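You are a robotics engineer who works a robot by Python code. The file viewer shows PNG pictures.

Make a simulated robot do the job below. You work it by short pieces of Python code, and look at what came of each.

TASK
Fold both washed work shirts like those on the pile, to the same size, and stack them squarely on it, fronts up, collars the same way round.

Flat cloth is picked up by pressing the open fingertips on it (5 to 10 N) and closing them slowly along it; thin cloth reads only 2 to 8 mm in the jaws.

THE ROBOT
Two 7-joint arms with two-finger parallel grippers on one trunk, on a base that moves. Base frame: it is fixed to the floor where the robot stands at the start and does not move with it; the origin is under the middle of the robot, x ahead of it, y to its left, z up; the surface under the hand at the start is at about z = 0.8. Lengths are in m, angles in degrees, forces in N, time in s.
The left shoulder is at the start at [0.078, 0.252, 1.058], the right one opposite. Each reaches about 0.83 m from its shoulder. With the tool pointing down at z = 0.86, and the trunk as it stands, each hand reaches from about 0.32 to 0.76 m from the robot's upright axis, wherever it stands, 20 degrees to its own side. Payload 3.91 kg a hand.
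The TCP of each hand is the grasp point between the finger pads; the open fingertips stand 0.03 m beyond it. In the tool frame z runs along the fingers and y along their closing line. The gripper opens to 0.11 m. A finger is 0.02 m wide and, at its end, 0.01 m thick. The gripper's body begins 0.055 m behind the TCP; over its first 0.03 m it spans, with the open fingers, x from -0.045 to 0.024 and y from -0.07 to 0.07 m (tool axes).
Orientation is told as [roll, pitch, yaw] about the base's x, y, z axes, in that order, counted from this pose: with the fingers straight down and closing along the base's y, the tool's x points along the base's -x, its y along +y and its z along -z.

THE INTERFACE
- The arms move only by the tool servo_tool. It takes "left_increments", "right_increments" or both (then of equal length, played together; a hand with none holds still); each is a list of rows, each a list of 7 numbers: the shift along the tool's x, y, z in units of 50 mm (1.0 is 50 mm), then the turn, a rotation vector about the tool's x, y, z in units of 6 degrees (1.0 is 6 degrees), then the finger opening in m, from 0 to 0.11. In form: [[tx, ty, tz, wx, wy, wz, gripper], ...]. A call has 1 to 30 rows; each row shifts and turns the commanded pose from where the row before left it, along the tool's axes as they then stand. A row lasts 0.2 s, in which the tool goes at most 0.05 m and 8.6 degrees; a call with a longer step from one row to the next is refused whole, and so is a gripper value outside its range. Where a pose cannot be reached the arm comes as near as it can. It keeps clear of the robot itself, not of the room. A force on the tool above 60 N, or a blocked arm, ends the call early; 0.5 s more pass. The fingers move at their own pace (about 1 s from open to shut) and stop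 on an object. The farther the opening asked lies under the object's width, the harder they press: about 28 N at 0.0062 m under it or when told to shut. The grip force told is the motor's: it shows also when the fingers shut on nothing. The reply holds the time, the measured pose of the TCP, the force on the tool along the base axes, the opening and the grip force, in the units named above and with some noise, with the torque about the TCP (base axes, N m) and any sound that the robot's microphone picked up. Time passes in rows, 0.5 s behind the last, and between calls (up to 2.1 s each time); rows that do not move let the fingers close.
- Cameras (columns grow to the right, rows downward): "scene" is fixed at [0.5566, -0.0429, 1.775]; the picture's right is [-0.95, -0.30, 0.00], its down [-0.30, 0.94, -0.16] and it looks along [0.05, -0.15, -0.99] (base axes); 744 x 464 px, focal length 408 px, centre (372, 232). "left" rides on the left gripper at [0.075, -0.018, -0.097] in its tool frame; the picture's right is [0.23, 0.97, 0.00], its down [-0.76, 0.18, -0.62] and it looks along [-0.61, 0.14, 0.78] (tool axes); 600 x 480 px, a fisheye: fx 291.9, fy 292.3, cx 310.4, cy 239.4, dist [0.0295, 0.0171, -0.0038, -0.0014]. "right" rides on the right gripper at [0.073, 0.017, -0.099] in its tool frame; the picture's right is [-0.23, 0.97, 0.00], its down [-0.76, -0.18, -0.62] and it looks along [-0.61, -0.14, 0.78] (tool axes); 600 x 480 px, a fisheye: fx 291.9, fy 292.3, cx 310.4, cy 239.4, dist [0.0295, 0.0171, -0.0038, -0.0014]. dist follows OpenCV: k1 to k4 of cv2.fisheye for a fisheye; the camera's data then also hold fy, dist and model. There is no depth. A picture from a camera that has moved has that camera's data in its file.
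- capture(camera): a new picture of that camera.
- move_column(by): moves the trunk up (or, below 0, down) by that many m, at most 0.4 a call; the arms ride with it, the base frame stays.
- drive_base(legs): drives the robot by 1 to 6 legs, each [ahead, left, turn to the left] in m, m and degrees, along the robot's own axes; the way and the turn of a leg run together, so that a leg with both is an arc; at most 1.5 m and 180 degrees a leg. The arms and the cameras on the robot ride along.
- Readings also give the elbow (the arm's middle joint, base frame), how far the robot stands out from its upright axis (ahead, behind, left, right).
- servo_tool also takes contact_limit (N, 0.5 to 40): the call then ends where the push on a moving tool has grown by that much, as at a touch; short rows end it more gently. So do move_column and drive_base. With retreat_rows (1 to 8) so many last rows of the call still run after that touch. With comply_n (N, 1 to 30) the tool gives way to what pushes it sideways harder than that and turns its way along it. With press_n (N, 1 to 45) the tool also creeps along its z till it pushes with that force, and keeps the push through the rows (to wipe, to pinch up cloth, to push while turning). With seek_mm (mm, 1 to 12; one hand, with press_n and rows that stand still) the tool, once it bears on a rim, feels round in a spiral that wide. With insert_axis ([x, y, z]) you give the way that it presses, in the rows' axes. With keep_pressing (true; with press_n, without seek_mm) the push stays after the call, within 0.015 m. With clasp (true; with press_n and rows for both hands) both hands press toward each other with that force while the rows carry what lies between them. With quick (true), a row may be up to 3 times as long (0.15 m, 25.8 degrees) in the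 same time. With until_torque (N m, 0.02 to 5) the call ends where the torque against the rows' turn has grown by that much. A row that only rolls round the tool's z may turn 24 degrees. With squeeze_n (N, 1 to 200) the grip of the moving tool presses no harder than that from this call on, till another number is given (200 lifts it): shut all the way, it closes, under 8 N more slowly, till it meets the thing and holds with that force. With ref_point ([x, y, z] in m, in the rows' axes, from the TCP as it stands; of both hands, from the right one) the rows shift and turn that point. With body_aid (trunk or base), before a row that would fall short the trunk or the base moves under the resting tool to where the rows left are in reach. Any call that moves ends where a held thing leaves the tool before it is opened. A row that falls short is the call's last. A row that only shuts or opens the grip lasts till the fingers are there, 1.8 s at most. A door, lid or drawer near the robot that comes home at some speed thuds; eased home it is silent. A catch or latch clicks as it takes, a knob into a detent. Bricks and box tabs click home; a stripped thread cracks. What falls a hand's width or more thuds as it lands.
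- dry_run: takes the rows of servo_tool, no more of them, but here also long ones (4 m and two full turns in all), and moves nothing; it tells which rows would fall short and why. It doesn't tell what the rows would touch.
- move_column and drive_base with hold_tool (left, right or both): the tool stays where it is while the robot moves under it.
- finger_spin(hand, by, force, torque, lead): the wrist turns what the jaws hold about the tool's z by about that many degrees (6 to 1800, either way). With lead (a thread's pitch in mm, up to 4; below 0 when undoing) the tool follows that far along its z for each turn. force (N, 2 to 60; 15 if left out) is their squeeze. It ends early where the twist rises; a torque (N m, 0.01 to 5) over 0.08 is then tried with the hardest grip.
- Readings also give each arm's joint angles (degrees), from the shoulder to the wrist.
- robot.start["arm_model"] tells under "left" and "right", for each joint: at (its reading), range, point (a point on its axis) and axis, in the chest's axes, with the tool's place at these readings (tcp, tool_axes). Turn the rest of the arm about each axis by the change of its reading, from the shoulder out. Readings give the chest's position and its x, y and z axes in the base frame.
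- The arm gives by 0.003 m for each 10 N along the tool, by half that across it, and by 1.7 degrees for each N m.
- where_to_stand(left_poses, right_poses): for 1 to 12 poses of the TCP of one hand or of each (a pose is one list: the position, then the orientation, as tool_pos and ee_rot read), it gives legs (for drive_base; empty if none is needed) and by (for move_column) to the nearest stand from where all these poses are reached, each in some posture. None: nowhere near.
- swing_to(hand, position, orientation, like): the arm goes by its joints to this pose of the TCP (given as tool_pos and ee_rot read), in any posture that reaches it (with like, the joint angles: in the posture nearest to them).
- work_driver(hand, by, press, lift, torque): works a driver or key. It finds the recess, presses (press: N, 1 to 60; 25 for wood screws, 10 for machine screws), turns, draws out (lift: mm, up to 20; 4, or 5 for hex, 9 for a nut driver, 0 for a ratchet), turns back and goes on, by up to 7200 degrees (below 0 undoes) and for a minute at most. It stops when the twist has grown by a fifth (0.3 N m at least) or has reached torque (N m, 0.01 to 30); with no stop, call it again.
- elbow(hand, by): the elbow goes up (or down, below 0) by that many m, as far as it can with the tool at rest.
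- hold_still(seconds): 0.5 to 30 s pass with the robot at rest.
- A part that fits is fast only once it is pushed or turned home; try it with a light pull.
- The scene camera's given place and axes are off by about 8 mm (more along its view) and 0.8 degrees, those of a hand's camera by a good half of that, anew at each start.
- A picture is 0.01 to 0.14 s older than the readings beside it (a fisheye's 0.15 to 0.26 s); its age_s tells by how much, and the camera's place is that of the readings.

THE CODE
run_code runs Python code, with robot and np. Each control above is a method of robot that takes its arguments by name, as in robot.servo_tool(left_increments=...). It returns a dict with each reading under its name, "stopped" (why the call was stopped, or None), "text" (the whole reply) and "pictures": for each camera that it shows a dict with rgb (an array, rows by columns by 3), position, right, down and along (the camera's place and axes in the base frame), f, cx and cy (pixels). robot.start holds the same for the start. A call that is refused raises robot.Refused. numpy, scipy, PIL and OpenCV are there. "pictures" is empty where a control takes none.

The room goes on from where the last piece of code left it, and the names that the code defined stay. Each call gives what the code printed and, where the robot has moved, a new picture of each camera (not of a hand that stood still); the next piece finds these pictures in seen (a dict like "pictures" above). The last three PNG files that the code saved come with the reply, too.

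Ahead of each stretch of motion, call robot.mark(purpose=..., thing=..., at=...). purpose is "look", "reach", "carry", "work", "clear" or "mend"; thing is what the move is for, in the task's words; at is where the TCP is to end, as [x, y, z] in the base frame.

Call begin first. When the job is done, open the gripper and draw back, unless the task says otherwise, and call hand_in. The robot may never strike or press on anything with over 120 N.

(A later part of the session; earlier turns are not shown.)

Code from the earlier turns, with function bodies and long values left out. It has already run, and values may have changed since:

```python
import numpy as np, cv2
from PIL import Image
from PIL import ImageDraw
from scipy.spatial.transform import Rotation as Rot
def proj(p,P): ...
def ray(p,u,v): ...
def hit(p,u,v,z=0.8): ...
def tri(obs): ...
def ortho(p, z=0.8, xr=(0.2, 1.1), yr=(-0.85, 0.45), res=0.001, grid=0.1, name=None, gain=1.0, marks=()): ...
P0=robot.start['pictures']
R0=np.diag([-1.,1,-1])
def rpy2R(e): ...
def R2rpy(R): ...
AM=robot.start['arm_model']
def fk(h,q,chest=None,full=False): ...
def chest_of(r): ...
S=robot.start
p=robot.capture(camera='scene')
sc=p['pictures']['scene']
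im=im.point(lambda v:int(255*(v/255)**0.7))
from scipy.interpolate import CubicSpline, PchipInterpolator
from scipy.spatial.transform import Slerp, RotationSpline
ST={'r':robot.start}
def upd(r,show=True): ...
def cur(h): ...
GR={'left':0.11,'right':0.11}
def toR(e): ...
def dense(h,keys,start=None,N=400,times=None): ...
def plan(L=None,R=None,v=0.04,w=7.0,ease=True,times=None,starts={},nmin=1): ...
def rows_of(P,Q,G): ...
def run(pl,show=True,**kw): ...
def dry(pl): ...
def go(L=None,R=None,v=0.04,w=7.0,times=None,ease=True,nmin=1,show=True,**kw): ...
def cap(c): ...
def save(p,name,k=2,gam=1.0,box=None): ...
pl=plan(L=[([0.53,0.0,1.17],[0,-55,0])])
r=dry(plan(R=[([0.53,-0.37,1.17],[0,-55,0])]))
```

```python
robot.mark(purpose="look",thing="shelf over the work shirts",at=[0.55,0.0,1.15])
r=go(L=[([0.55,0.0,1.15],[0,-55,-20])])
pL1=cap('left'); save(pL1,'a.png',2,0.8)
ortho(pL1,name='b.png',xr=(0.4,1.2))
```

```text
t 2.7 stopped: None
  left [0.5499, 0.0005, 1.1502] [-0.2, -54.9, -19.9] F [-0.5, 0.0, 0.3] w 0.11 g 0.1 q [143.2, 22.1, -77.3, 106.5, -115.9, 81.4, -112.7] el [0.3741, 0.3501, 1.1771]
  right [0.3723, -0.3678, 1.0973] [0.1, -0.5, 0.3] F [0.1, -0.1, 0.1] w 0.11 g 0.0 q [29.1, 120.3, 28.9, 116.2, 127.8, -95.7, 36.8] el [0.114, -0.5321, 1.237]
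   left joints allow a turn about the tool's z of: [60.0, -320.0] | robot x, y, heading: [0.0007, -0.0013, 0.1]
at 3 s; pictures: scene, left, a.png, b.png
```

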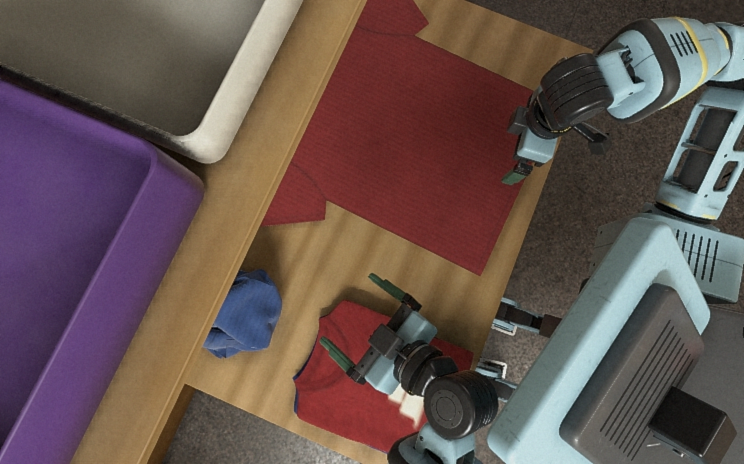

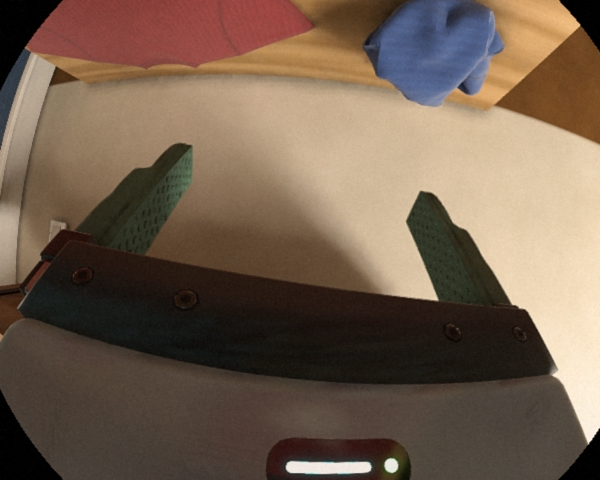

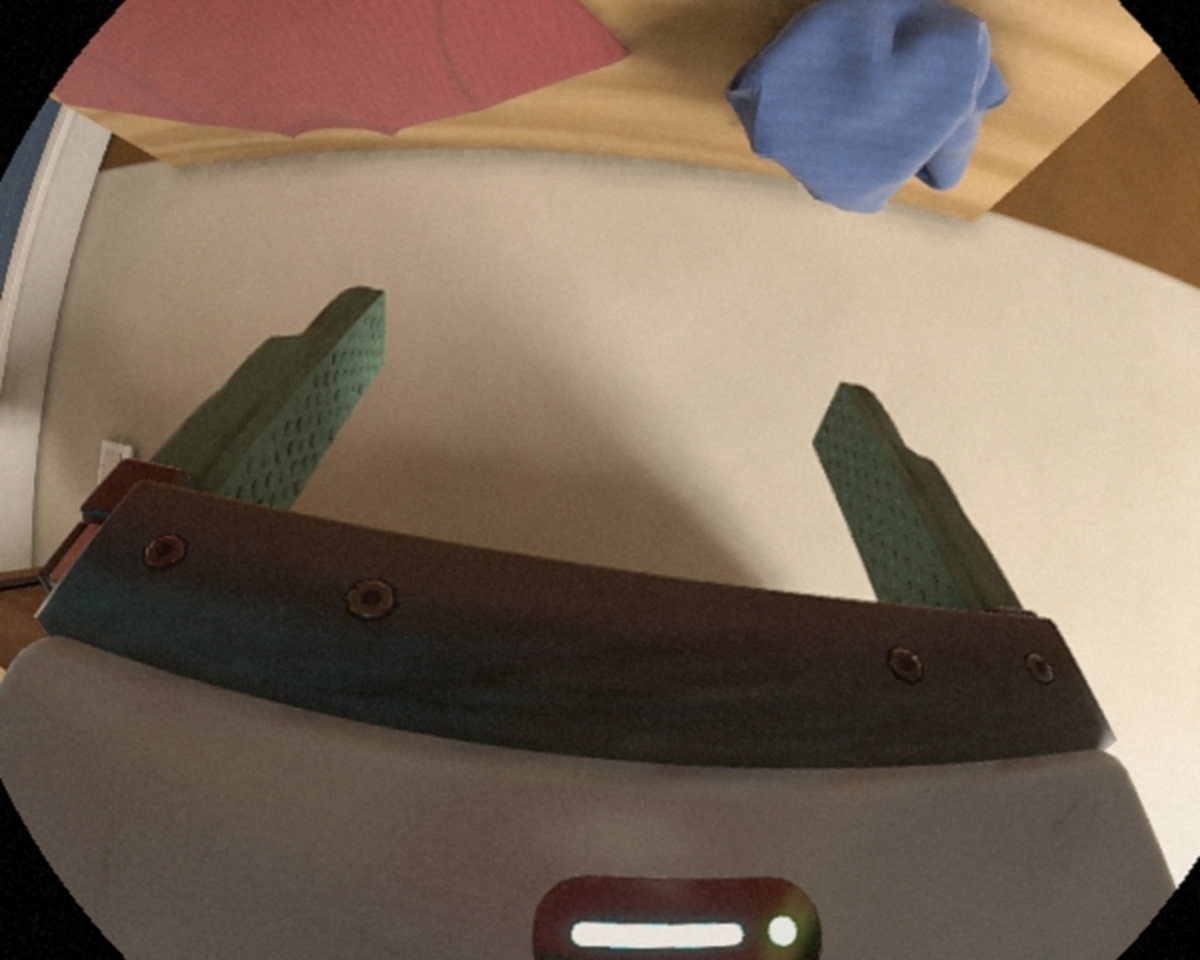

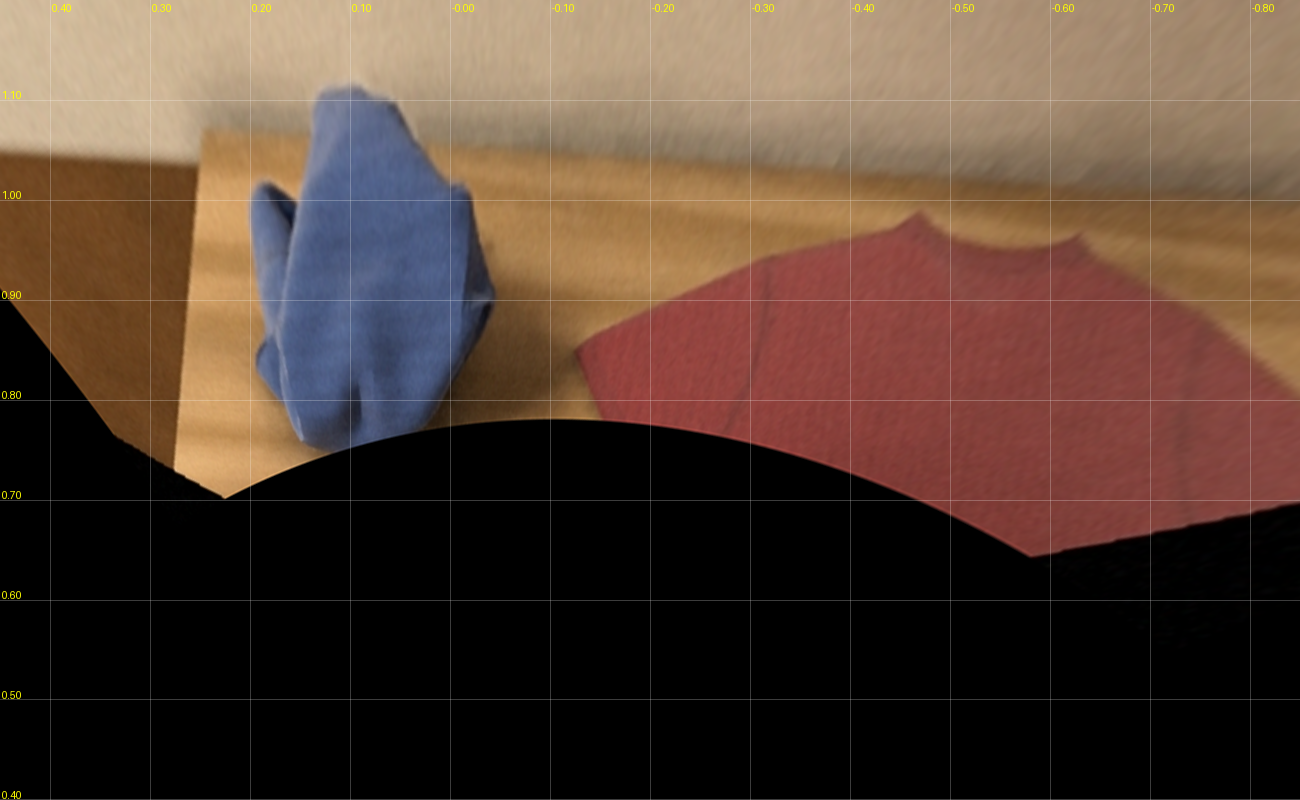

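```python
sc1=cap('scene')
def wallhit(p,u,v):
    # wall through (1.07,0.25),(1.0,-0.75)
    n=np.array([1,-0.075,0]); d=ray(p,u,v); o=np.asarray(p['position']); t=((np.array([1.075,0.25,0])-o)@n)/(d@n); return o+t*d
for uv in [(60,230),(150,255),(250,275),(350,290),(430,300),(560,370),(590,440),(10,287),(20,285),(0,335),(57,228)]:
    print(uv,np.round(wallhit(pL1,*uv),3),np.round(ray(pL1,*uv),3))
e1=(367,0);e2=(186,385)
for z in (1.3,1.35,1.4,1.45,1.5):
    a=hit(sc1,*e1,z);b=hit(sc1,*e2,z); print(z,np.round(a,3),np.round(b,3))
    d=(a-b)/np.linalg.norm(a-b)
    print('   ',[tuple(np.round(proj(pL1,b+d*t)).astype(int)) for t in (0.5,0.8,1.1,1.4)])
save(pL1,'a.png',6,0.6,box=(0,170,150,380))
ortho(sc1,z=0.83,name='b.png',xr=(0.15,0.95),yr=(-0.3,0.45),res=0.0007,grid=0.05,gain=1.2)
```

```text
(60, 230) [ 0.987 -0.926  1.305] [ 0.5   -0.854  0.144]
(150, 255) [ 1.018 -0.51   1.296] [ 0.726 -0.662  0.187]
(250, 275) [ 1.039 -0.224  1.281] [ 0.906 -0.372  0.203]
(350, 290) [1.056 0.003 1.266] [ 0.981 -0.038  0.19 ]
(430, 300) [1.07  0.182 1.254] [0.959 0.232 0.165]
(560, 370) [1.102 0.61  1.384] [0.73  0.632 0.26 ]
(590, 440) [1.123 0.885 1.623] [0.576 0.714 0.398]
(10, 287) [ 0.959 -1.302  1.612] [ 0.352 -0.883  0.311]
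(20, 285) [ 0.966 -1.205  1.575] [ 0.381 -0.873  0.305]
(0, 335) [ 0.947 -1.452  1.894] [ 0.298 -0.851  0.432]
(57, 228) [ 0.985 -0.946  1.302] [ 0.492 -0.86   0.139]
1.3 [ 0.677 -0.403  1.3  ] [0.725 0.112 1.3  ]
    [(np.int64(61), np.int64(287)), (np.int64(-14), np.int64(246)), (np.int64(-51), np.int64(223)), (np.int64(-71), np.int64(208))]
1.35 [ 0.665 -0.365  1.35 ] [0.707 0.096 1.35 ]
    [(np.int64(47), np.int64(316)), (np.int64(-24), np.int64(268)), (np.int64(-58), np.int64(240)), (np.int64(-77), np.int64(223))]
1.4 [ 0.652 -0.327  1.4  ] [0.689 0.08  1.4  ]
    [(np.int64(35), np.int64(344)), (np.int64(-32), np.int64(290)), (np.int64(-65), np.int64(257)), (np.int64(-82), np.int64(237))]
1.45 [ 0.639 -0.289  1.45 ] [0.672 0.063 1.45 ]
    [(np.int64(24), np.int64(370)), (np.int64(-40), np.int64(310)), (np.int64(-70), np.int64(274)), (np.int64(-87), np.int64(250))]
1.5 [ 0.627 -0.251  1.5  ] [0.654 0.047 1.5  ]
    [(np.int64(16), np.int64(394)), (np.int64(-46), np.int64(330)), (np.int64(-75), np.int64(290)), (np.int64(-91), np.int64(264))]
at 3 s; pictures: a.png, b.png
```

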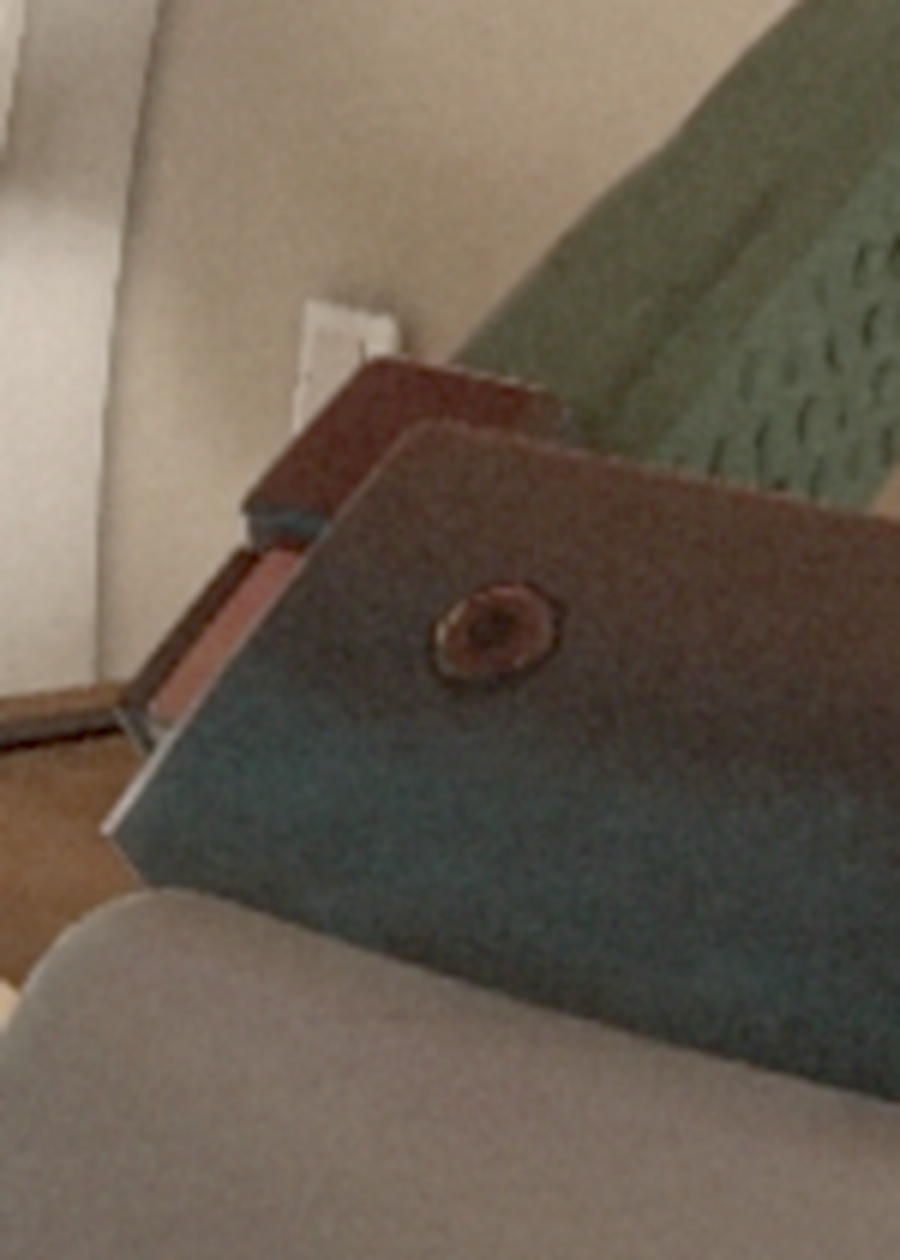

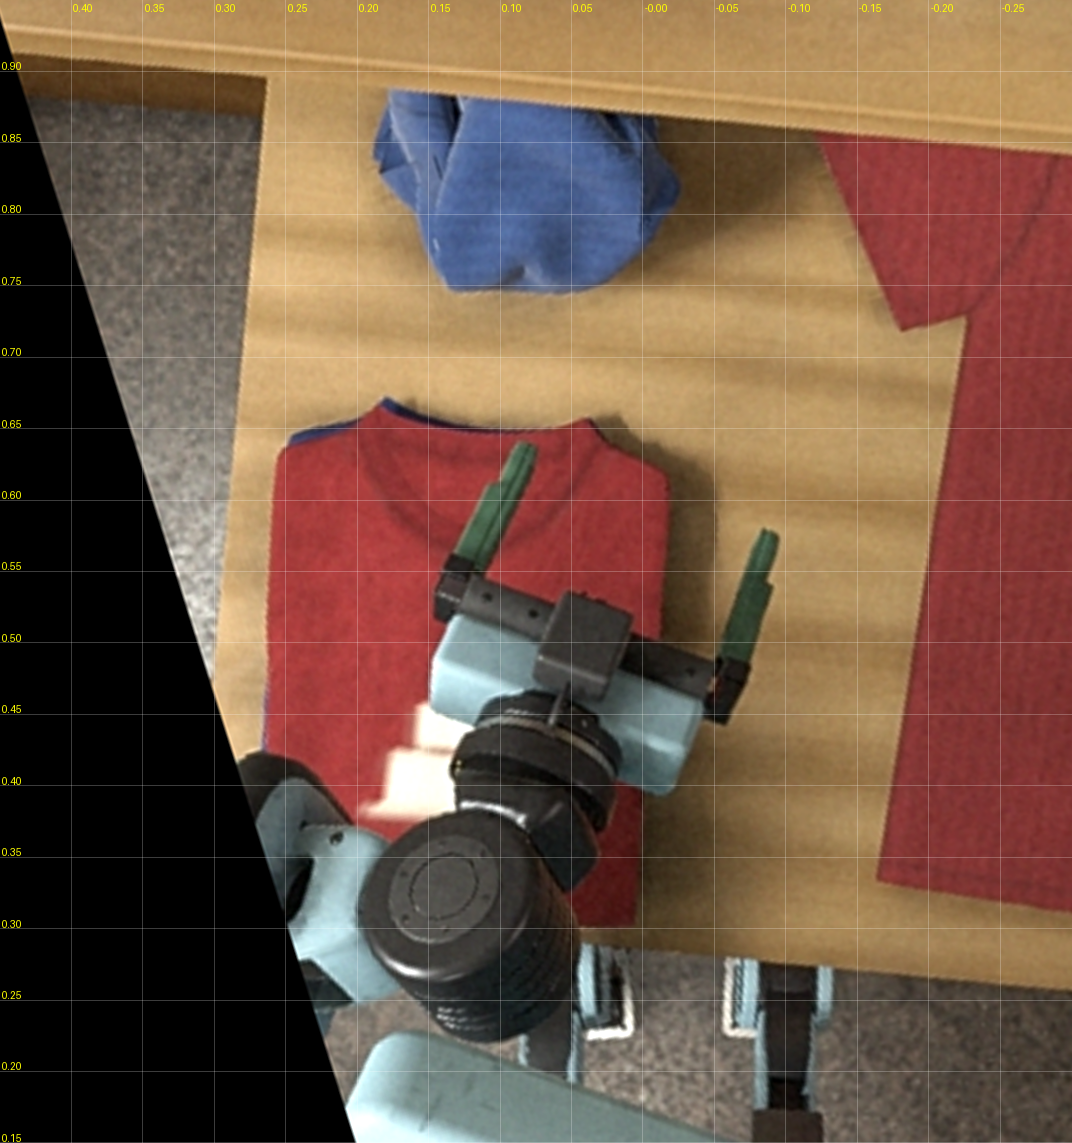

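```python
IM={'s0':P0['scene'],'r0':P0['right'],'l0':P0['left'],'l1':pL1,'s1':sc1}
def montage(items,name,h=12,k=7,cols=7):
    W=(2*h)*k; rows=int(np.ceil(len(items)/cols)); M=Image.new('RGB',(cols*(W+4),rows*(W+4)))
    for i,(lab,im,u,v) in enumerate(items):
        p=IM[im] if isinstance(im,str) else im
        A=np.array([[1/k,0,u-h+0.5/k],[0,1/k,v-h+0.5/k]])
        c=cv2.warpAffine(np.ascontiguousarray(p['rgb']),A,(W,W),flags=cv2.INTER_CUBIC|cv2.WARP_INVERSE_MAP)
        c=(255*(c/255.)**0.7).astype(np.uint8)
        I=Image.fromarray(c); D=ImageDraw.Draw(I); m=W/2
        for a,b in((-14,-4),(4,14)): D.line([m+a,m,m+b,m],fill=(0,255,0)); D.line([m,m+a,m,m+b],fill=(0,255,0))
        D.text((2,2),f'{lab} {im if isinstance(im,str) else ""} {u:.1f},{v:.1f}',fill=(255,255,0))
        M.paste(I,((i%cols)*(W+4),(i//cols)*(W+4)))
    M.save(name)
obs=[('hemL','s1',480.5,275),('hemL','r0',457,26),('hemR','r0',96,66),('pitL','s1',326.5,200.5),('pitL','r0',421,265.5),
('slL','s1',324,219),('slL','r0',445,258.5),('slL','l0',180,236),('suL','l1',315,26),('pitR','s1',414.5,34.5),('slR','s1',428.5,23),
('tNL','l0',555.5,78.5),('tNR','r0',20,85.5),('tFL','l1',487,110),('tFR','l1',88,83),
('colL','l1',196.5,66.5),('colR','l1',146,68),('shL','l1',238,54),('shR','l1',88,58),('suR','l1',27,49),
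('pcR','s1',319.5,317),('pcR','r0',553,216.5),('pcR','l0',315,235),('pcL','s1',296,382),('pcL','l0',398,254),('flame','s0',376,379.5),('flame','l0',406.5,155.5),
('fRp','s0',504,181),('fLm','s1',371,275),('fLp','s1',322.5,339),('pNR','s1',473,352),('pNR','r0',572,17)]
montage(obs,'a.png')
```

```text
at 3 s; pictures: a.png
```

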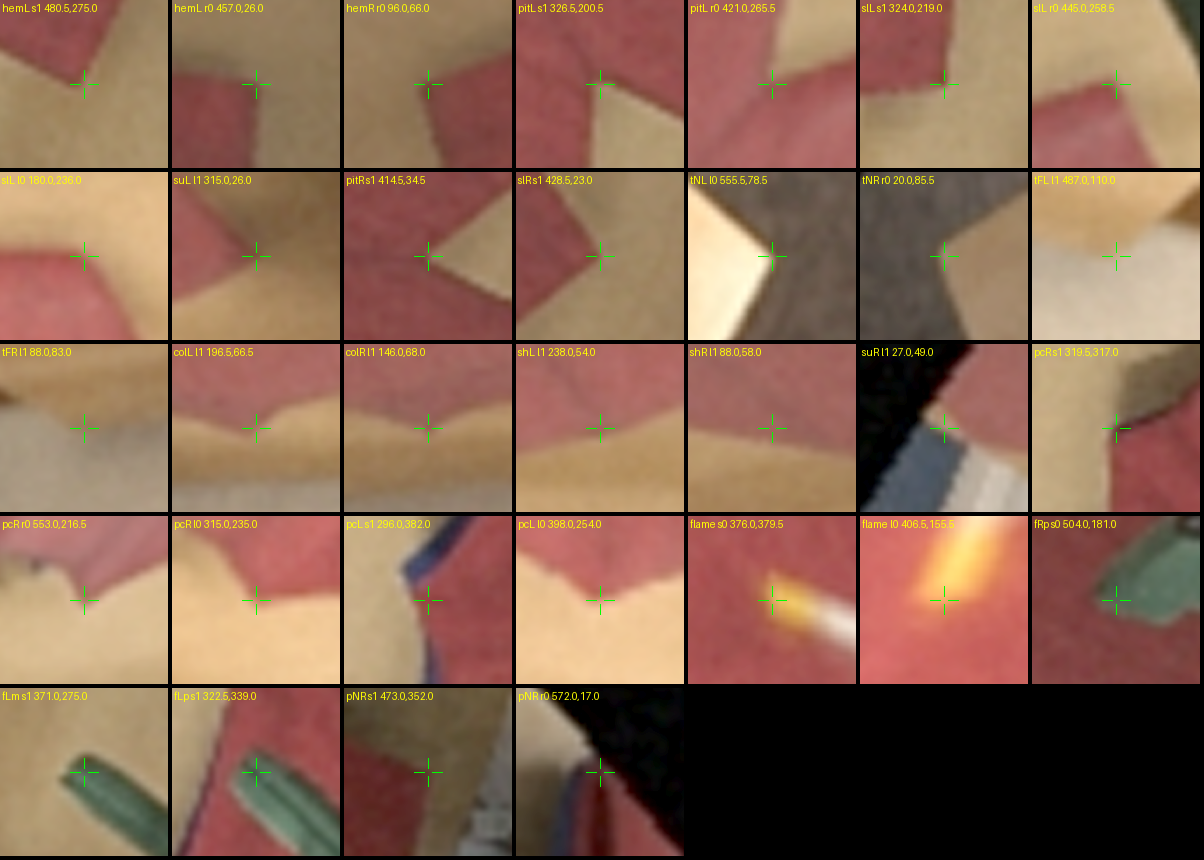

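```python
from scipy.optimize import least_squares
obs=[('hemL','s1',480.3,275.2),('hemL','r0',457.5,25.2),('hemR','r0',95.5,65.6),('pitL','s1',326.3,200),('pitL','r0',420.5,265.5),
('slL','s1',324.3,219.5),('slL','r0',445.3,257.7),('slL','l0',180.3,235.3),('suL','l1',315,26),('pitR','s1',414.3,34.5),('slR','s1',428.5,23),
('tNL','l0',555.5,78.5),('tNR','r0',19.5,85.2),('tFL','l1',487,110),('tFR','l1',88,83),
('colL','l1',196.5,66.8),('colR','l1',146,68),('shL','l1',238,54),
('pcR','s1',319,317),('pcR','r0',553,216.7),('pcR','l0',314.5,235.3),('pcL','s1',294.2,380),('pcL','l0',398,254),('flame','s0',375.5,379),('flame','l0',406,156),
('fLm','s1',369.5,274),('fLp','s1',320.5,337)]
CAMOF={'s':'scene','r':'right','l':'left'}
def corr(p,c):
    q=dict(p); M=np.stack([p['right'],p['down'],p['along']],1).astype(float)
    U,_,Vt=np.linalg.svd(M); M=U@Vt
    q['position']=np.asarray(p['position'])+M@c[3:]; M=M@Rot.from_rotvec(c[:3]).as_matrix()
    q['right'],q['down'],q['along']=M.T; return q
pl_,Rl_=cur('left'); FIX={'fLm':pl_+Rl_@[0,-0.06,0.03],'fLp':pl_+Rl_@[0,0.06,0.03]}
def unpack(x):
    C={'scene':x[0:6],'left':x[6:12],'right':x[12:18]}; z=x[18]; ox,oy,th=x[19:22]
    u=np.array([np.cos(th),np.sin(th),0]);v=np.array([-u[1],u[0],0]);O=np.array([ox,oy,z+0.002]); pts=dict(FIX)
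    sh=x[22:34].reshape(6,2)
    for n,(a,b) in zip(['hem','pit','sl','su','sh','col'],sh):
        if n=='hem': a=0
        pts[n+'L']=O+a*u+b*v; pts[n+'R']=O+a*u-b*v
    tx,ty,tt,tw,td=x[34:39]; u=np.array([np.cos(tt),np.sin(tt),0]);v=np.array([-u[1],u[0],0]);O=np.array([tx,ty,z])
    pts.update(tNL=O,tNR=O-tw*v,tFL=O+td*u,tFR=O+td*u-tw*v)
    pts.update(pcR=x[39:42],pcL=x[42:45],flame=x[45:48])
    return C,pts
def res(x):
    C,pts=unpack(x); r=[]
    for n,im,u,v in obs: r+=list((proj(corr(IM[im],C[CAMOF[im[0]]]),pts[n])-[u,v])/(1.5 if n[:2] in('fL','tF') else 0.6))
    r+=list(x[0:3]/np.radians(0.6))+list(x[3:6]/0.008)
    for o in(6,12): r+=list(x[o:o+3]/np.radians(0.4))+list(x[o+3:o+6]/0.005)
    r+=[(x[18]-0.8)/0.01,x[22]/0.01]
    return np.array(r)
x0=np.r_[np.zeros(18),0.8,0.272,-0.406,-0.16,[0,.247,.42,.247,.4,.297,.53,.37,.645,.2,.7,.08],0.27,0.33,-0.075,1.15,0.78,[.65,.05,.83],[.66,.2,.83],[.48,.14,.83]]
sol=least_squares(res,x0); C,pts=unpack(sol.x)
for c in C: print(c,np.round(np.degrees(C[c][:3]),2),np.round(C[c][3:],4))
print('z',sol.x[18],'shirt',sol.x[19:21],np.degrees(sol.x[21]),sol.x[22:34].reshape(6,2).round(3)); print('table',sol.x[34:39],np.degrees(sol.x[36]))
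for n in pts: print(n,pts[n].round(3))
print(np.round(sol.fun[:2*len(obs)].reshape(-1,2),1).tolist())
CAL=C
def cc(p,c): return corr(p,CAL[c])
ortho(cc(P0['left'],'left'),z=pts['flame'][2],name='a.png',xr=(0.2,0.75),yr=(-0.1,0.4),res=0.0006,grid=0.05)
ortho(cc(sc1,'scene'),z=pts['flame'][2],name='b.png',xr=(0.2,0.75),yr=(-0.1,0.4),res=0.0006,grid=0.05)
```

```text
scene [-0.37  1.25  0.27] [ 0.0041  0.0096 -0.0089]
left [-0.1  -0.04  1.11] [-0.001   0.0059 -0.0002]
right [ 0.54 -0.47  0.25] [ 0.001  -0.0057 -0.0085]
z 0.8061256130102241 shirt [ 0.25497819 -0.40112641] -9.556381443863714 [[0.    0.247]
 [0.413 0.248]
 [0.394 0.294]
 [0.537 0.379]
 [0.653 0.206]
 [0.714 0.078]]
table [ 0.27985558  0.34313715 -0.10112372  1.16554874  0.80814274] -5.793962488051292
fLm [ 0.552 -0.064  1.133]
fLp [0.594 0.048 1.133]
hemL [ 0.296 -0.158  0.808]
hemR [ 0.214 -0.644  0.808]
pitL [ 0.703 -0.226  0.808]
pitR [ 0.621 -0.714  0.808]
slL [ 0.693 -0.176  0.808]
slR [ 0.595 -0.757  0.808]
suL [ 0.848 -0.116  0.808]
suR [ 0.722 -0.864  0.808]
shL [ 0.933 -0.306  0.808]
shR [ 0.865 -0.713  0.808]
colL [ 0.972 -0.443  0.808]
colR [ 0.946 -0.596  0.808]
tNL [0.28  0.343 0.806]
tNR [ 0.162 -0.816  0.806]
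tFL [1.084 0.262 0.806]
tFR [ 0.966 -0.898  0.806]
pcR [0.63  0.048 0.827]
pcL [0.64  0.195 0.829]
flame [0.469 0.136 0.837]
[[-0.5, -0.1], [-0.2, 0.1], [-0.3, -0.3], [0.5, -1.3], [1.0, 0.3], [0.3, -0.1], [-0.0, -1.2], [-0.3, 1.5], [-0.0, 0.0], [0.3, -0.1], [0.1, 0.0], [-0.3, 0.1], [-0.2, -0.1], [0.5, 0.2], [0.5, -0.2], [0.5, -0.7], [0.6, -0.3], [-0.0, 0.0], [0.3, 1.2], [-0.5, 1.0], [-0.2, -0.5], [0.3, 1.3], [-1.1, 0.1], [-0.4, -1.0], [0.7, -0.2], [-1.4, 0.4], [-0.0, -0.2]]
at 3 s; pictures: a.png, b.png
```

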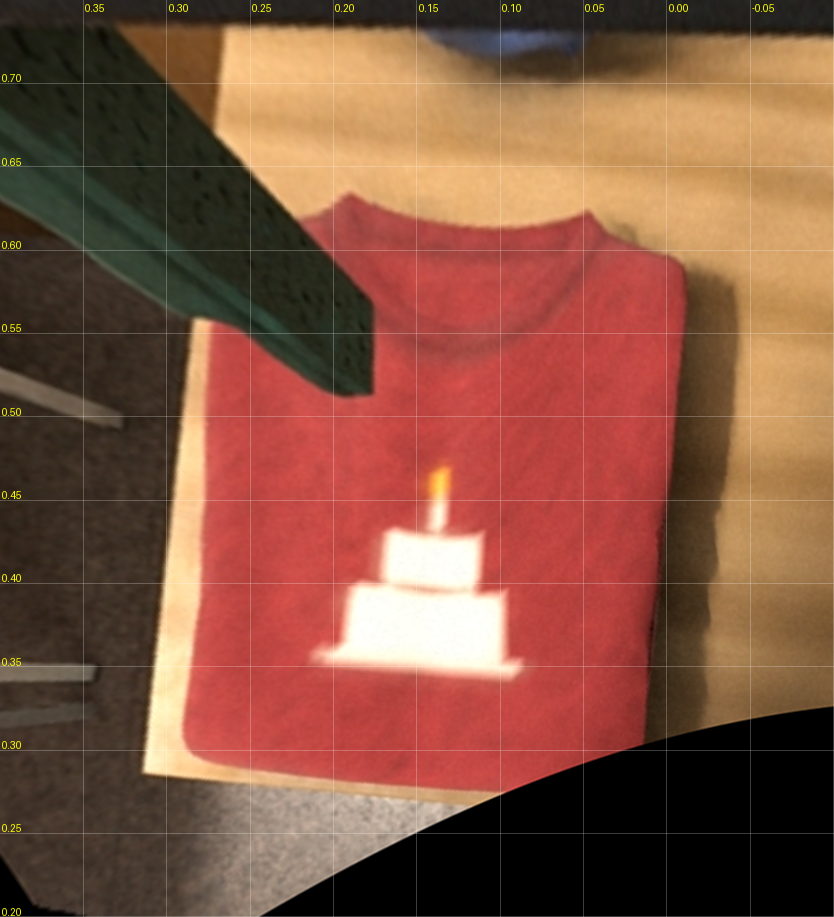

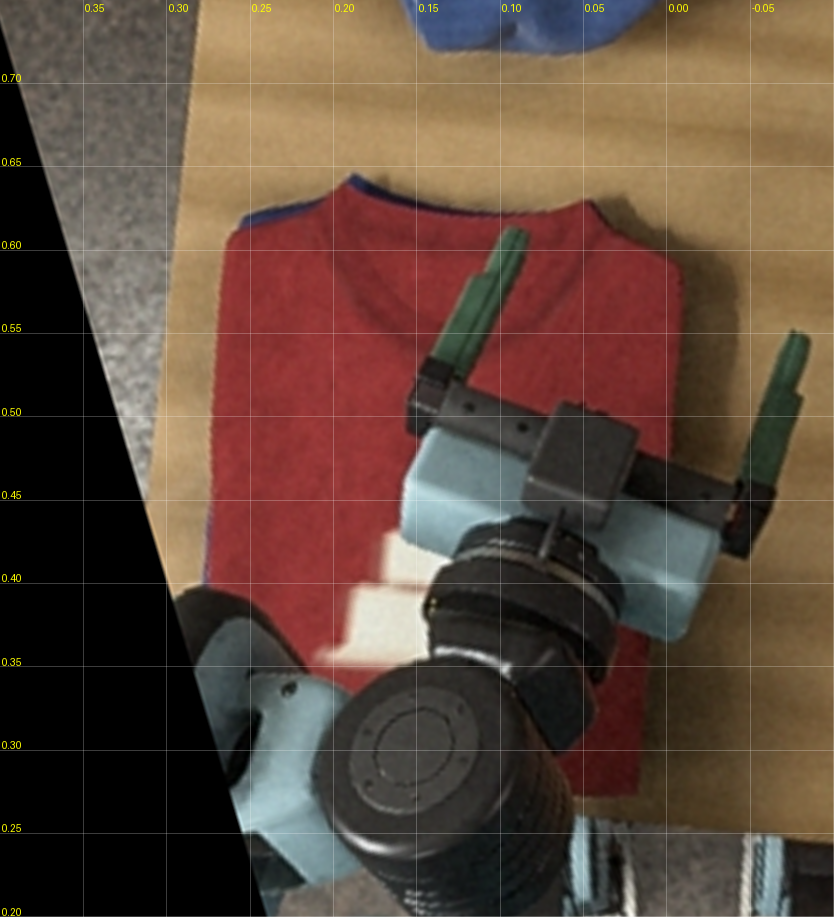

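```python
ZT=0.803
def Rz(a): return Rot.from_euler('z',a,degrees=True).as_matrix()
class Fr:
    def __init__(s,x,y,th): s.O=np.array([x,y,0.]); s.th=th; s.R=Rz(th)
    def __call__(s,a,b,z=0): return s.O+s.R@[a,b,z]
    def inv(s,P): 
        P=np.asarray(P,float); P=np.r_[P,0] if len(P)==2 else P
        return s.R.T@(P-s.O)
SH=Fr(0.255,-0.401,-9.55)
def tip(P,e):
    # TCP pose whose fingertip middle is at P
    R=toR(e); zt=R[:,2]; return np.array(P,float)-0.03*zt+[0,0,0.01*abs(R[2,0])],R
def base(): return ST['r']['robot x, y, heading']
def dry_at(B,L=None,R=None,quiet=False):
    A=Fr(*base()); Bf=Fr(*B); kw={}
    for h,ks in(('left',L),('right',R)):
        if ks is None: continue
        p,q=cur(h); Ps=[p];Qs=[q]
        for k in ks:
            Ps.append(A(*Bf.inv(k[0]))); Qs.append(A.R@Bf.R.T@toR(k[1]))
        kw[h+'_increments']=rows_of(np.array(Ps),np.array(Qs),np.full(len(Ps),0.05))
    r=robot.dry_run(**kw)
    if not quiet: print(B,r['text'][:420])
    return r
def arc(F,a,b0,bf,n,hk=0.85,z0=0.0,z1=0.008):
    r=b0-bf
    return [F(a,bf+r*np.cos(t),ZT+z0+(z1-z0)*t/np.pi+hk*abs(r)*np.sin(t)) for t in np.linspace(0,np.pi,n)]
n=7
Ln=[tip(P,[0,0,SH.th]) for P in arc(SH,0.04,0.197,0.142,n)]
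Rf=[tip(P,[0,-30,SH.th+y]) for P,y in zip(arc(SH,0.505,0.296,0.142,n),np.linspace(30,-30,n))]
Lk=[(Ln[0][0]+[0,0,0.15],Ln[0][1])]+Ln; Rk=[(Rf[0][0]+[0,0,0.1],Rf[0][1])]+Rf
for B in ([0,-0.38,30],[-0.02,-0.40,40],[0.02,-0.33,20],[0.0,-0.33,30],[0.03,-0.25,10],[0.05,-0.15,0]):
    dry_at(B,Lk,Rk)
```

```text
[0, -0.38, 30] right hand would fall short: row 1, 2, 3, 4 (row 1: joint 2 at its end (1 is at the shoulder); short by 0.074 m and 5.0 degrees; another posture of the arm reaches the last pose; with body_aid the robot looks for a place from which the rows are in reach)
[-0.02, -0.4, 40] every row is in reach
[0.02, -0.33, 20] right hand would fall short: row 1, 2, 3, 4, 5 (row 1: joint 2 at its end (1 is at the shoulder); short by 0.13 m and 8.0 degrees; another posture of the arm reaches the last pose; with body_aid the robot looks for a place from which the rows are in reach)
[0.0, -0.33, 30] right hand would fall short: row 1, 2, 3 (row 1: joint 2 at its end (1 is at the shoulder); short by 0.016 m and 1.0 degrees; another posture of the arm reaches the last pose; with body_aid the robot looks for a place from which the rows are in reach)
[0.03, -0.25, 10] left hand would fall short: row 1 (row 1: the arm would meet the robot's body; short by 0.04 m and 7.0 degrees; another posture of the arm reaches the last pose; with body_aid the robot looks for a place from which the rows are in reach)
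right hand would fall short: row 1, 2, 3, 4, 5 (row 1: joint 2 at its end (1 is at the shoulder); short by 0.16 m and 10.0 degrees; another posture of the arm reaches the last pose; 
[0.05, -0.15, 0] left hand would fall short: row 1, 2, 6, 7, 8 (row 1: the arm would meet the robot's body; short by 0.085 m and 14.0 degrees; the last pose is in reach with the trunk moved by 0.1 m; with body_aid the robot looks for a place from which the rows are in reach)
right hand would fall short: row 1, 2, 3, 4, 5, 6 (row 1: joint 2 at its end (1 is at the shoulder); short by 0.166 m and 12.0 degrees; another posture of the ar
at 3 s; pictures: scene
```

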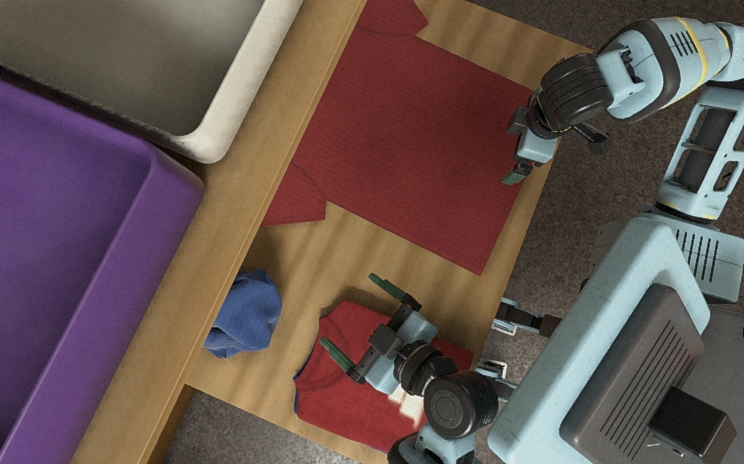

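```python
LIM=np.array(AM['left']['range'])
CH0=chest_of(robot.start)
def chest_at(B,ch=None):
    if ch is None:
        A=Fr(*base()); cp,cR=chest_of(ST['r']); ch=(A.inv(cp),A.R.T@cR)
    F=Fr(*B); return (F(*ch[0]),F.R@ch[1])
def ik(h,P,R,q0,chest=None,elz=None,it=60):
    chest=chest or chest_of(ST['r']); q=np.array(q0,float)
    for _ in range(it):
        p,r,pts,ax=fk(h,q,chest,True)
        e=np.r_[P-p,0.3*Rot.from_matrix(R@r.T).as_rotvec()]
        J=np.vstack([np.cross(ax,p-pts).T,0.3*ax.T])
        if elz is not None:
            Je=np.cross(ax,pts[3]-pts)[:,2]*(np.arange(7)<3); J=np.vstack([J,0.1*Je]); e=np.r_[e,0.1*(elz-pts[3][2])]
        if np.linalg.norm(e)<2e-4: break
        dq=np.degrees(J.T@np.linalg.solve(J@J.T+1e-4*np.eye(len(e)),e)); dq*=min(1,20/max(abs(dq).max(),1e-9))
        q=np.clip(q+dq,LIM[:,0]+1,LIM[:,1]-1)
    p,r,pts,ax=fk(h,q,chest,True)
    return q,np.linalg.norm(np.r_[P-p,0.3*Rot.from_matrix(R@r.T).as_rotvec()]),pts[3]
def iks(h,P,R,chest=None,n=40,elz=None):
    rng=np.random.default_rng(0); out=[]
    for _ in range(n):
        q,e,el=ik(h,np.array(P,float),toR(R),rng.uniform(LIM[:,0],LIM[:,1]),chest,elz)
        if e<2e-3 and not any(abs(q-o[0]).max()<25 for o in out): out.append((q,el))
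    for q,el in sorted(out,key=lambda o:-o[0][0]): print('  ',q.round(0),el.round(2),'margin',np.minimum(q-LIM[:,0],LIM[:,1]-q).min().round(0))
    return out
B=[-0.01,-0.38,33]
print('R far approach'); o=iks('right',*Rk[0],chest_at(B))
print('R normal'); o=iks('right',[0.45,-0.2,0.9],[0,0,0],elz=1.1)
print('L normal'); o=iks('left',[0.45,0.2,0.9],[0,0,0],elz=1.1)
```

```text
R far approach
   [ 142.   21. -129.   52.  -76.   54. -138.] [ 0.5  -0.46  1.15] margin 18.0
   [ 137.   24. -115.   52.   92.  -60.   43.] [ 0.51 -0.47  1.12] margin 32.0
   [ 116.   24.  -64.   52. -127.   80. -143.] [ 0.51 -0.47  1.03] margin 29.0
   [109.  19. -44.  52.  36. -86.  30.] [ 0.51 -0.45  1.  ] margin 29.0
   [ 105.   15.  -31.   52. -155.   89. -155.] [ 0.5  -0.43  0.98] margin 9.0
R normal
   [133.  48. -96. 119.  97. -88.  70.] [ 0.32 -0.48  1.1 ] margin 25.0
   [ 133.   48.  -96.  119.  -83.   88. -110.] [ 0.32 -0.48  1.1 ] margin 25.0
   [ -46.  132.   83.  119.  -83.   87. -110.] [ 0.32 -0.48  1.1 ] margin 15.0
   [-47. 132.  83. 119.  97. -87.  70.] [ 0.32 -0.48  1.1 ] margin 15.0
L normal
   [133.  48. -97. 119.  97. -88.  70.] [0.32 0.48 1.1 ] margin 25.0
   [ 133.   48.  -96.  119.  -83.   88. -110.] [0.32 0.48 1.1 ] margin 25.0
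   [ -46.  132.   83.  119.  -83.   87. -110.] [0.32 0.48 1.1 ] margin 15.0
   [-47. 132.  83. 119.  97. -87.  70.] [0.32 0.48 1.1 ] margin 15.0
at 3 s; pictures: none, as the robot has not moved
```

```python
def leg_to(B):
    b=base(); A=Fr(*b); d=A.inv([B[0],B[1]])[:2]; th=B[2]-b[2]; t=np.radians(th)
    if abs(t)>1e-3:
        V=np.array([[np.sin(t),-(1-np.cos(t))],[1-np.cos(t),np.sin(t)]])/t; d=np.linalg.solve(V,d)
    return [float(d[0]),float(d[1]),float(th)]
B=[-0.02,-0.38,33]
endL=Fr(*B)(*Fr(*base()).inv(cur('left')[0]))
robot.mark(purpose="reach",thing="red work shirt",at=[float(x) for x in endL])
print(leg_to(B))
r=upd(robot.drive_base(legs=[leg_to(B)]))
IM['l2']=cap('left'); IM['r2']=cap('right'); IM['s2']=cap('scene'); ST['R2']=r
ortho(cc(IM['r2'],'right'),z=ZT,name='a.png',marks=[pts[k] for k in pts])
ortho(cc(IM['l2'],'left'),z=ZT,name='b.png',marks=[pts[k] for k in pts])
```

```text
[-0.12948749934776374, -0.36206836780121326, 32.9]
t 6.3 stopped: None
  left [0.4431, -0.085, 1.1498] [-0.2, -54.8, 12.3] F [0.0, -0.4, 0.3] w 0.11 g 0.0 q [143.2, 21.9, -77.4, 106.4, -115.9, 81.5, -112.5] el [0.1082, 0.1189, 1.1768]
  right [0.4877, -0.4906, 1.097] [0.1, -0.5, 32.4] F [0.2, -0.3, -0.2] w 0.11 g 0.0 q [29.1, 120.3, 28.9, 116.2, 127.8, -95.7, 36.8] el [0.356, -0.7658, 1.2372]
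   robot x, y, heading: [-0.024, -0.3748, 32.1]
at 6 s; pictures: scene, right, left, a.png, b.png
```

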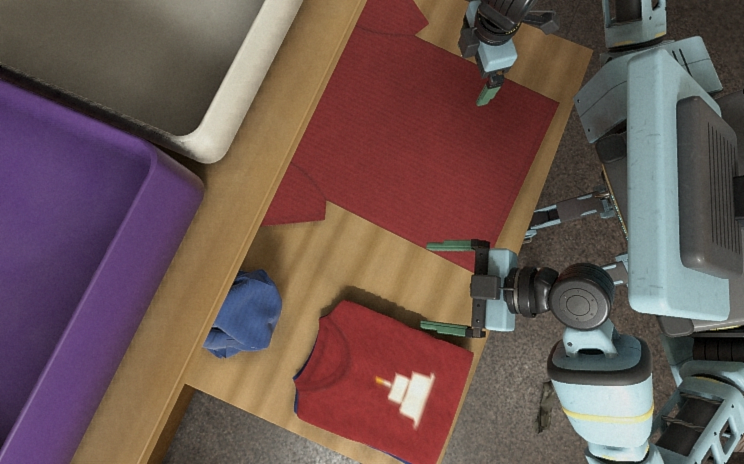

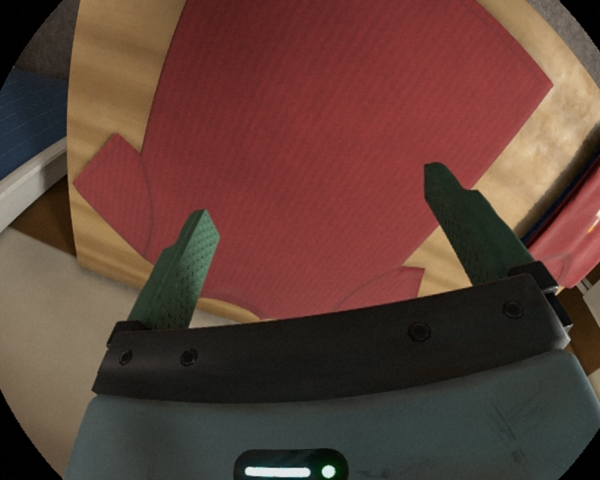

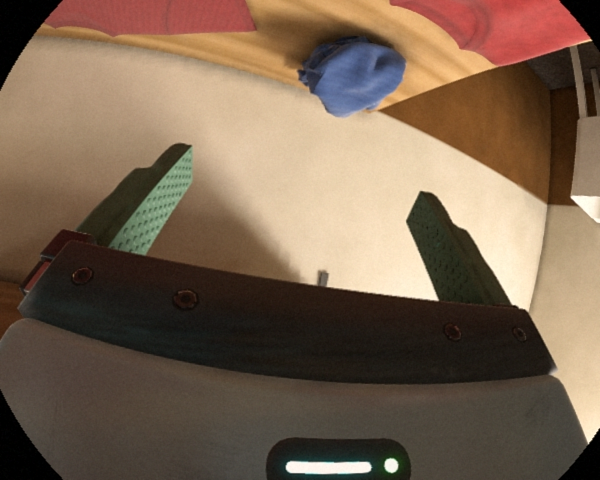

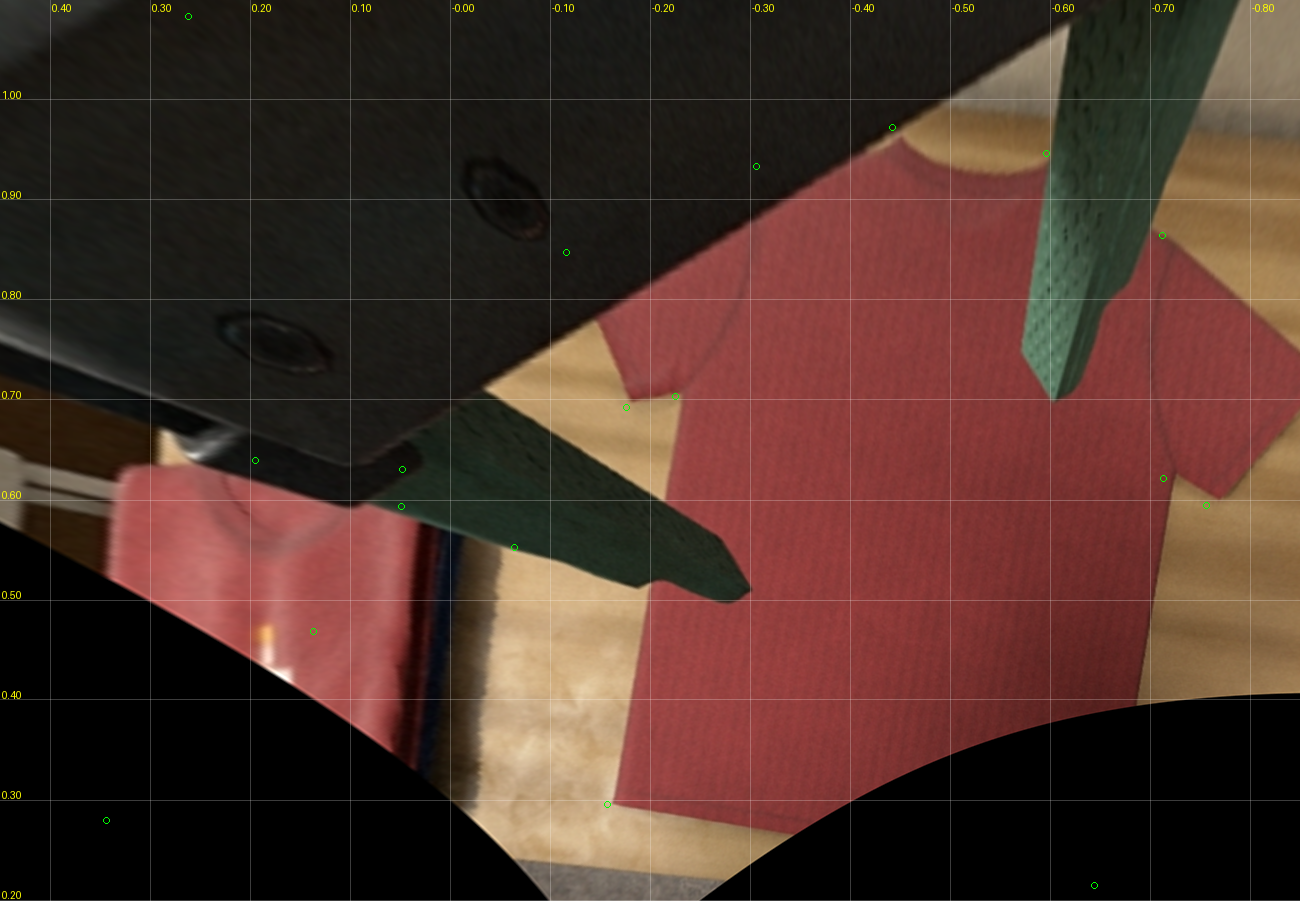

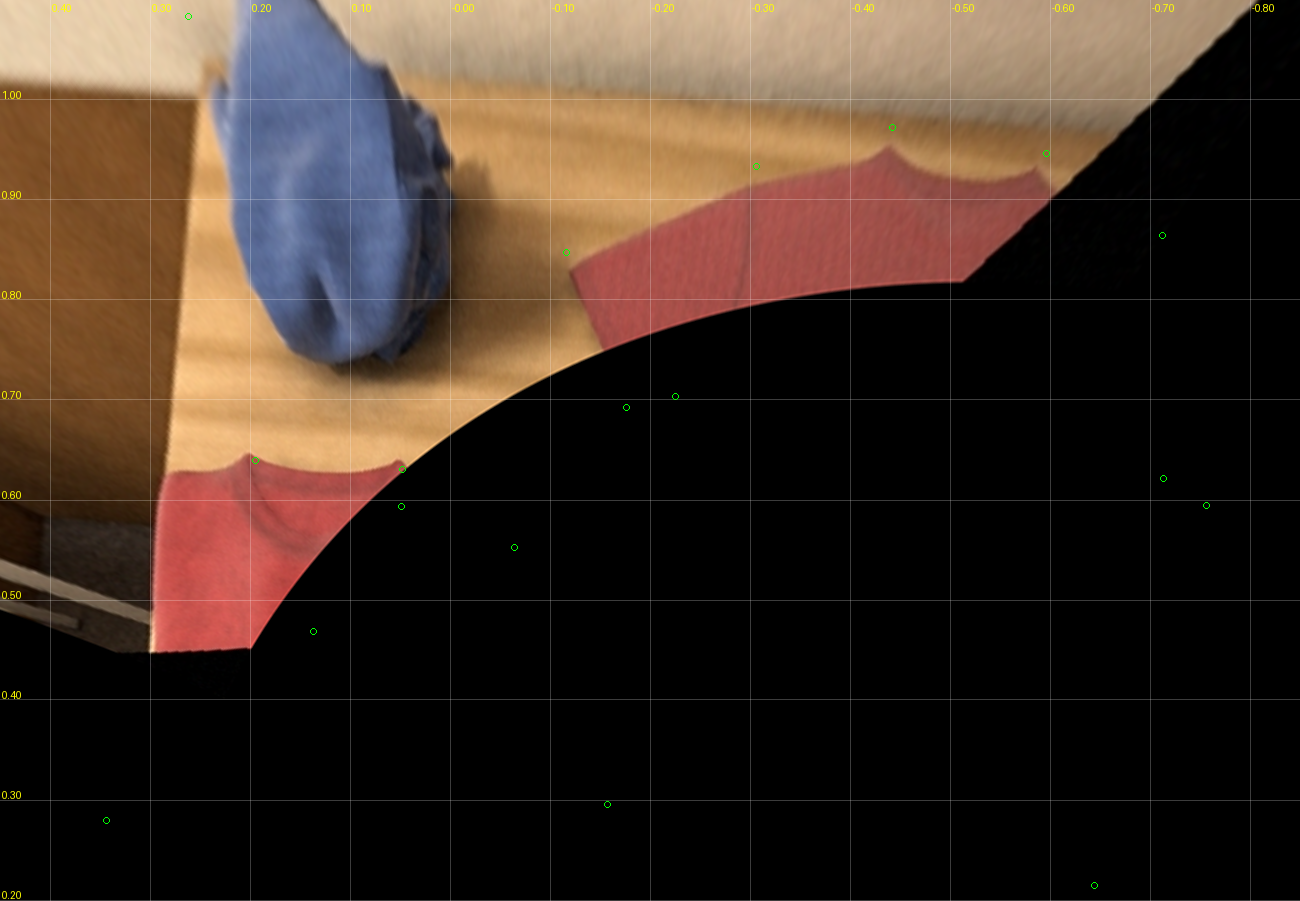

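```python
new=[('hemL','r2',553,85),('pitR','r2',141,153),('slR','r2',116.5,132),('suR','r2',73.5,183),('pitL','r2',402.5,265.5),('slL','r2',424.5,268),('colL','r2',262,319),('tFR','r2',77,265),
('suL','l2',255.5,30),('colL','l2',113,36.5),('colR','l2',66,31),('shL','l2',168,33.5),('tFL','l2',377,111.5),('pcL','l2',461,49),('pcR','l2',390,3),
('hemR','s2',559,102.5),('tNR','s2',592.5,49),('fLm','s2',427,245.5),('fLp','s2',420,325),('fRp','s2',481,102),('pNR','s2',473,351),('pNR','r0',570,16)]
montage(new,'a.png')
q0=np.array(ST['r']['right_joint angles']); q1,e,el=ik('right',*Rk[0],[137,24,-115,52,92,-60,43]); print(q1,e,el)
for t in np.linspace(0,1,9):
    P,R,pp,ax=fk('right',q0+(q1-q0)*t,chest_of(ST['r']),True); print(P.round(2),pp[5].round(2),pp[3].round(2))
```

```text
[ 135.06087146   21.05938665 -113.94084675   45.90913968   93.5842351
  -60.19463398   38.67227608] 2.6465094555677586e-05 [ 0.49389041 -0.46129041  1.11562605]
[ 0.49 -0.49  1.1 ] [ 0.49 -0.49  1.29] [ 0.36 -0.77  1.24]
[ 0.55 -0.54  1.07] [ 0.55 -0.59  1.25] [ 0.35 -0.81  1.17]
[ 0.61 -0.56  1.01] [ 0.61 -0.65  1.18] [ 0.37 -0.82  1.1 ]
[ 0.65 -0.54  0.94] [ 0.66 -0.65  1.09] [ 0.4  -0.8   1.03]
[ 0.68 -0.47  0.87] [ 0.7  -0.59  1.02] [ 0.44 -0.75  0.99]
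[ 0.7  -0.39  0.83] [ 0.72 -0.5   0.98] [ 0.47 -0.68  0.98]
[ 0.72 -0.3   0.81] [ 0.73 -0.39  0.98] [ 0.5 -0.6  1. ]
[ 0.74 -0.24  0.84] [ 0.72 -0.3   1.02] [ 0.51 -0.53  1.05]
[ 0.79 -0.2   0.93] [ 0.7  -0.23  1.1 ] [ 0.49 -0.46  1.12]
at 6 s; pictures: a.png
```

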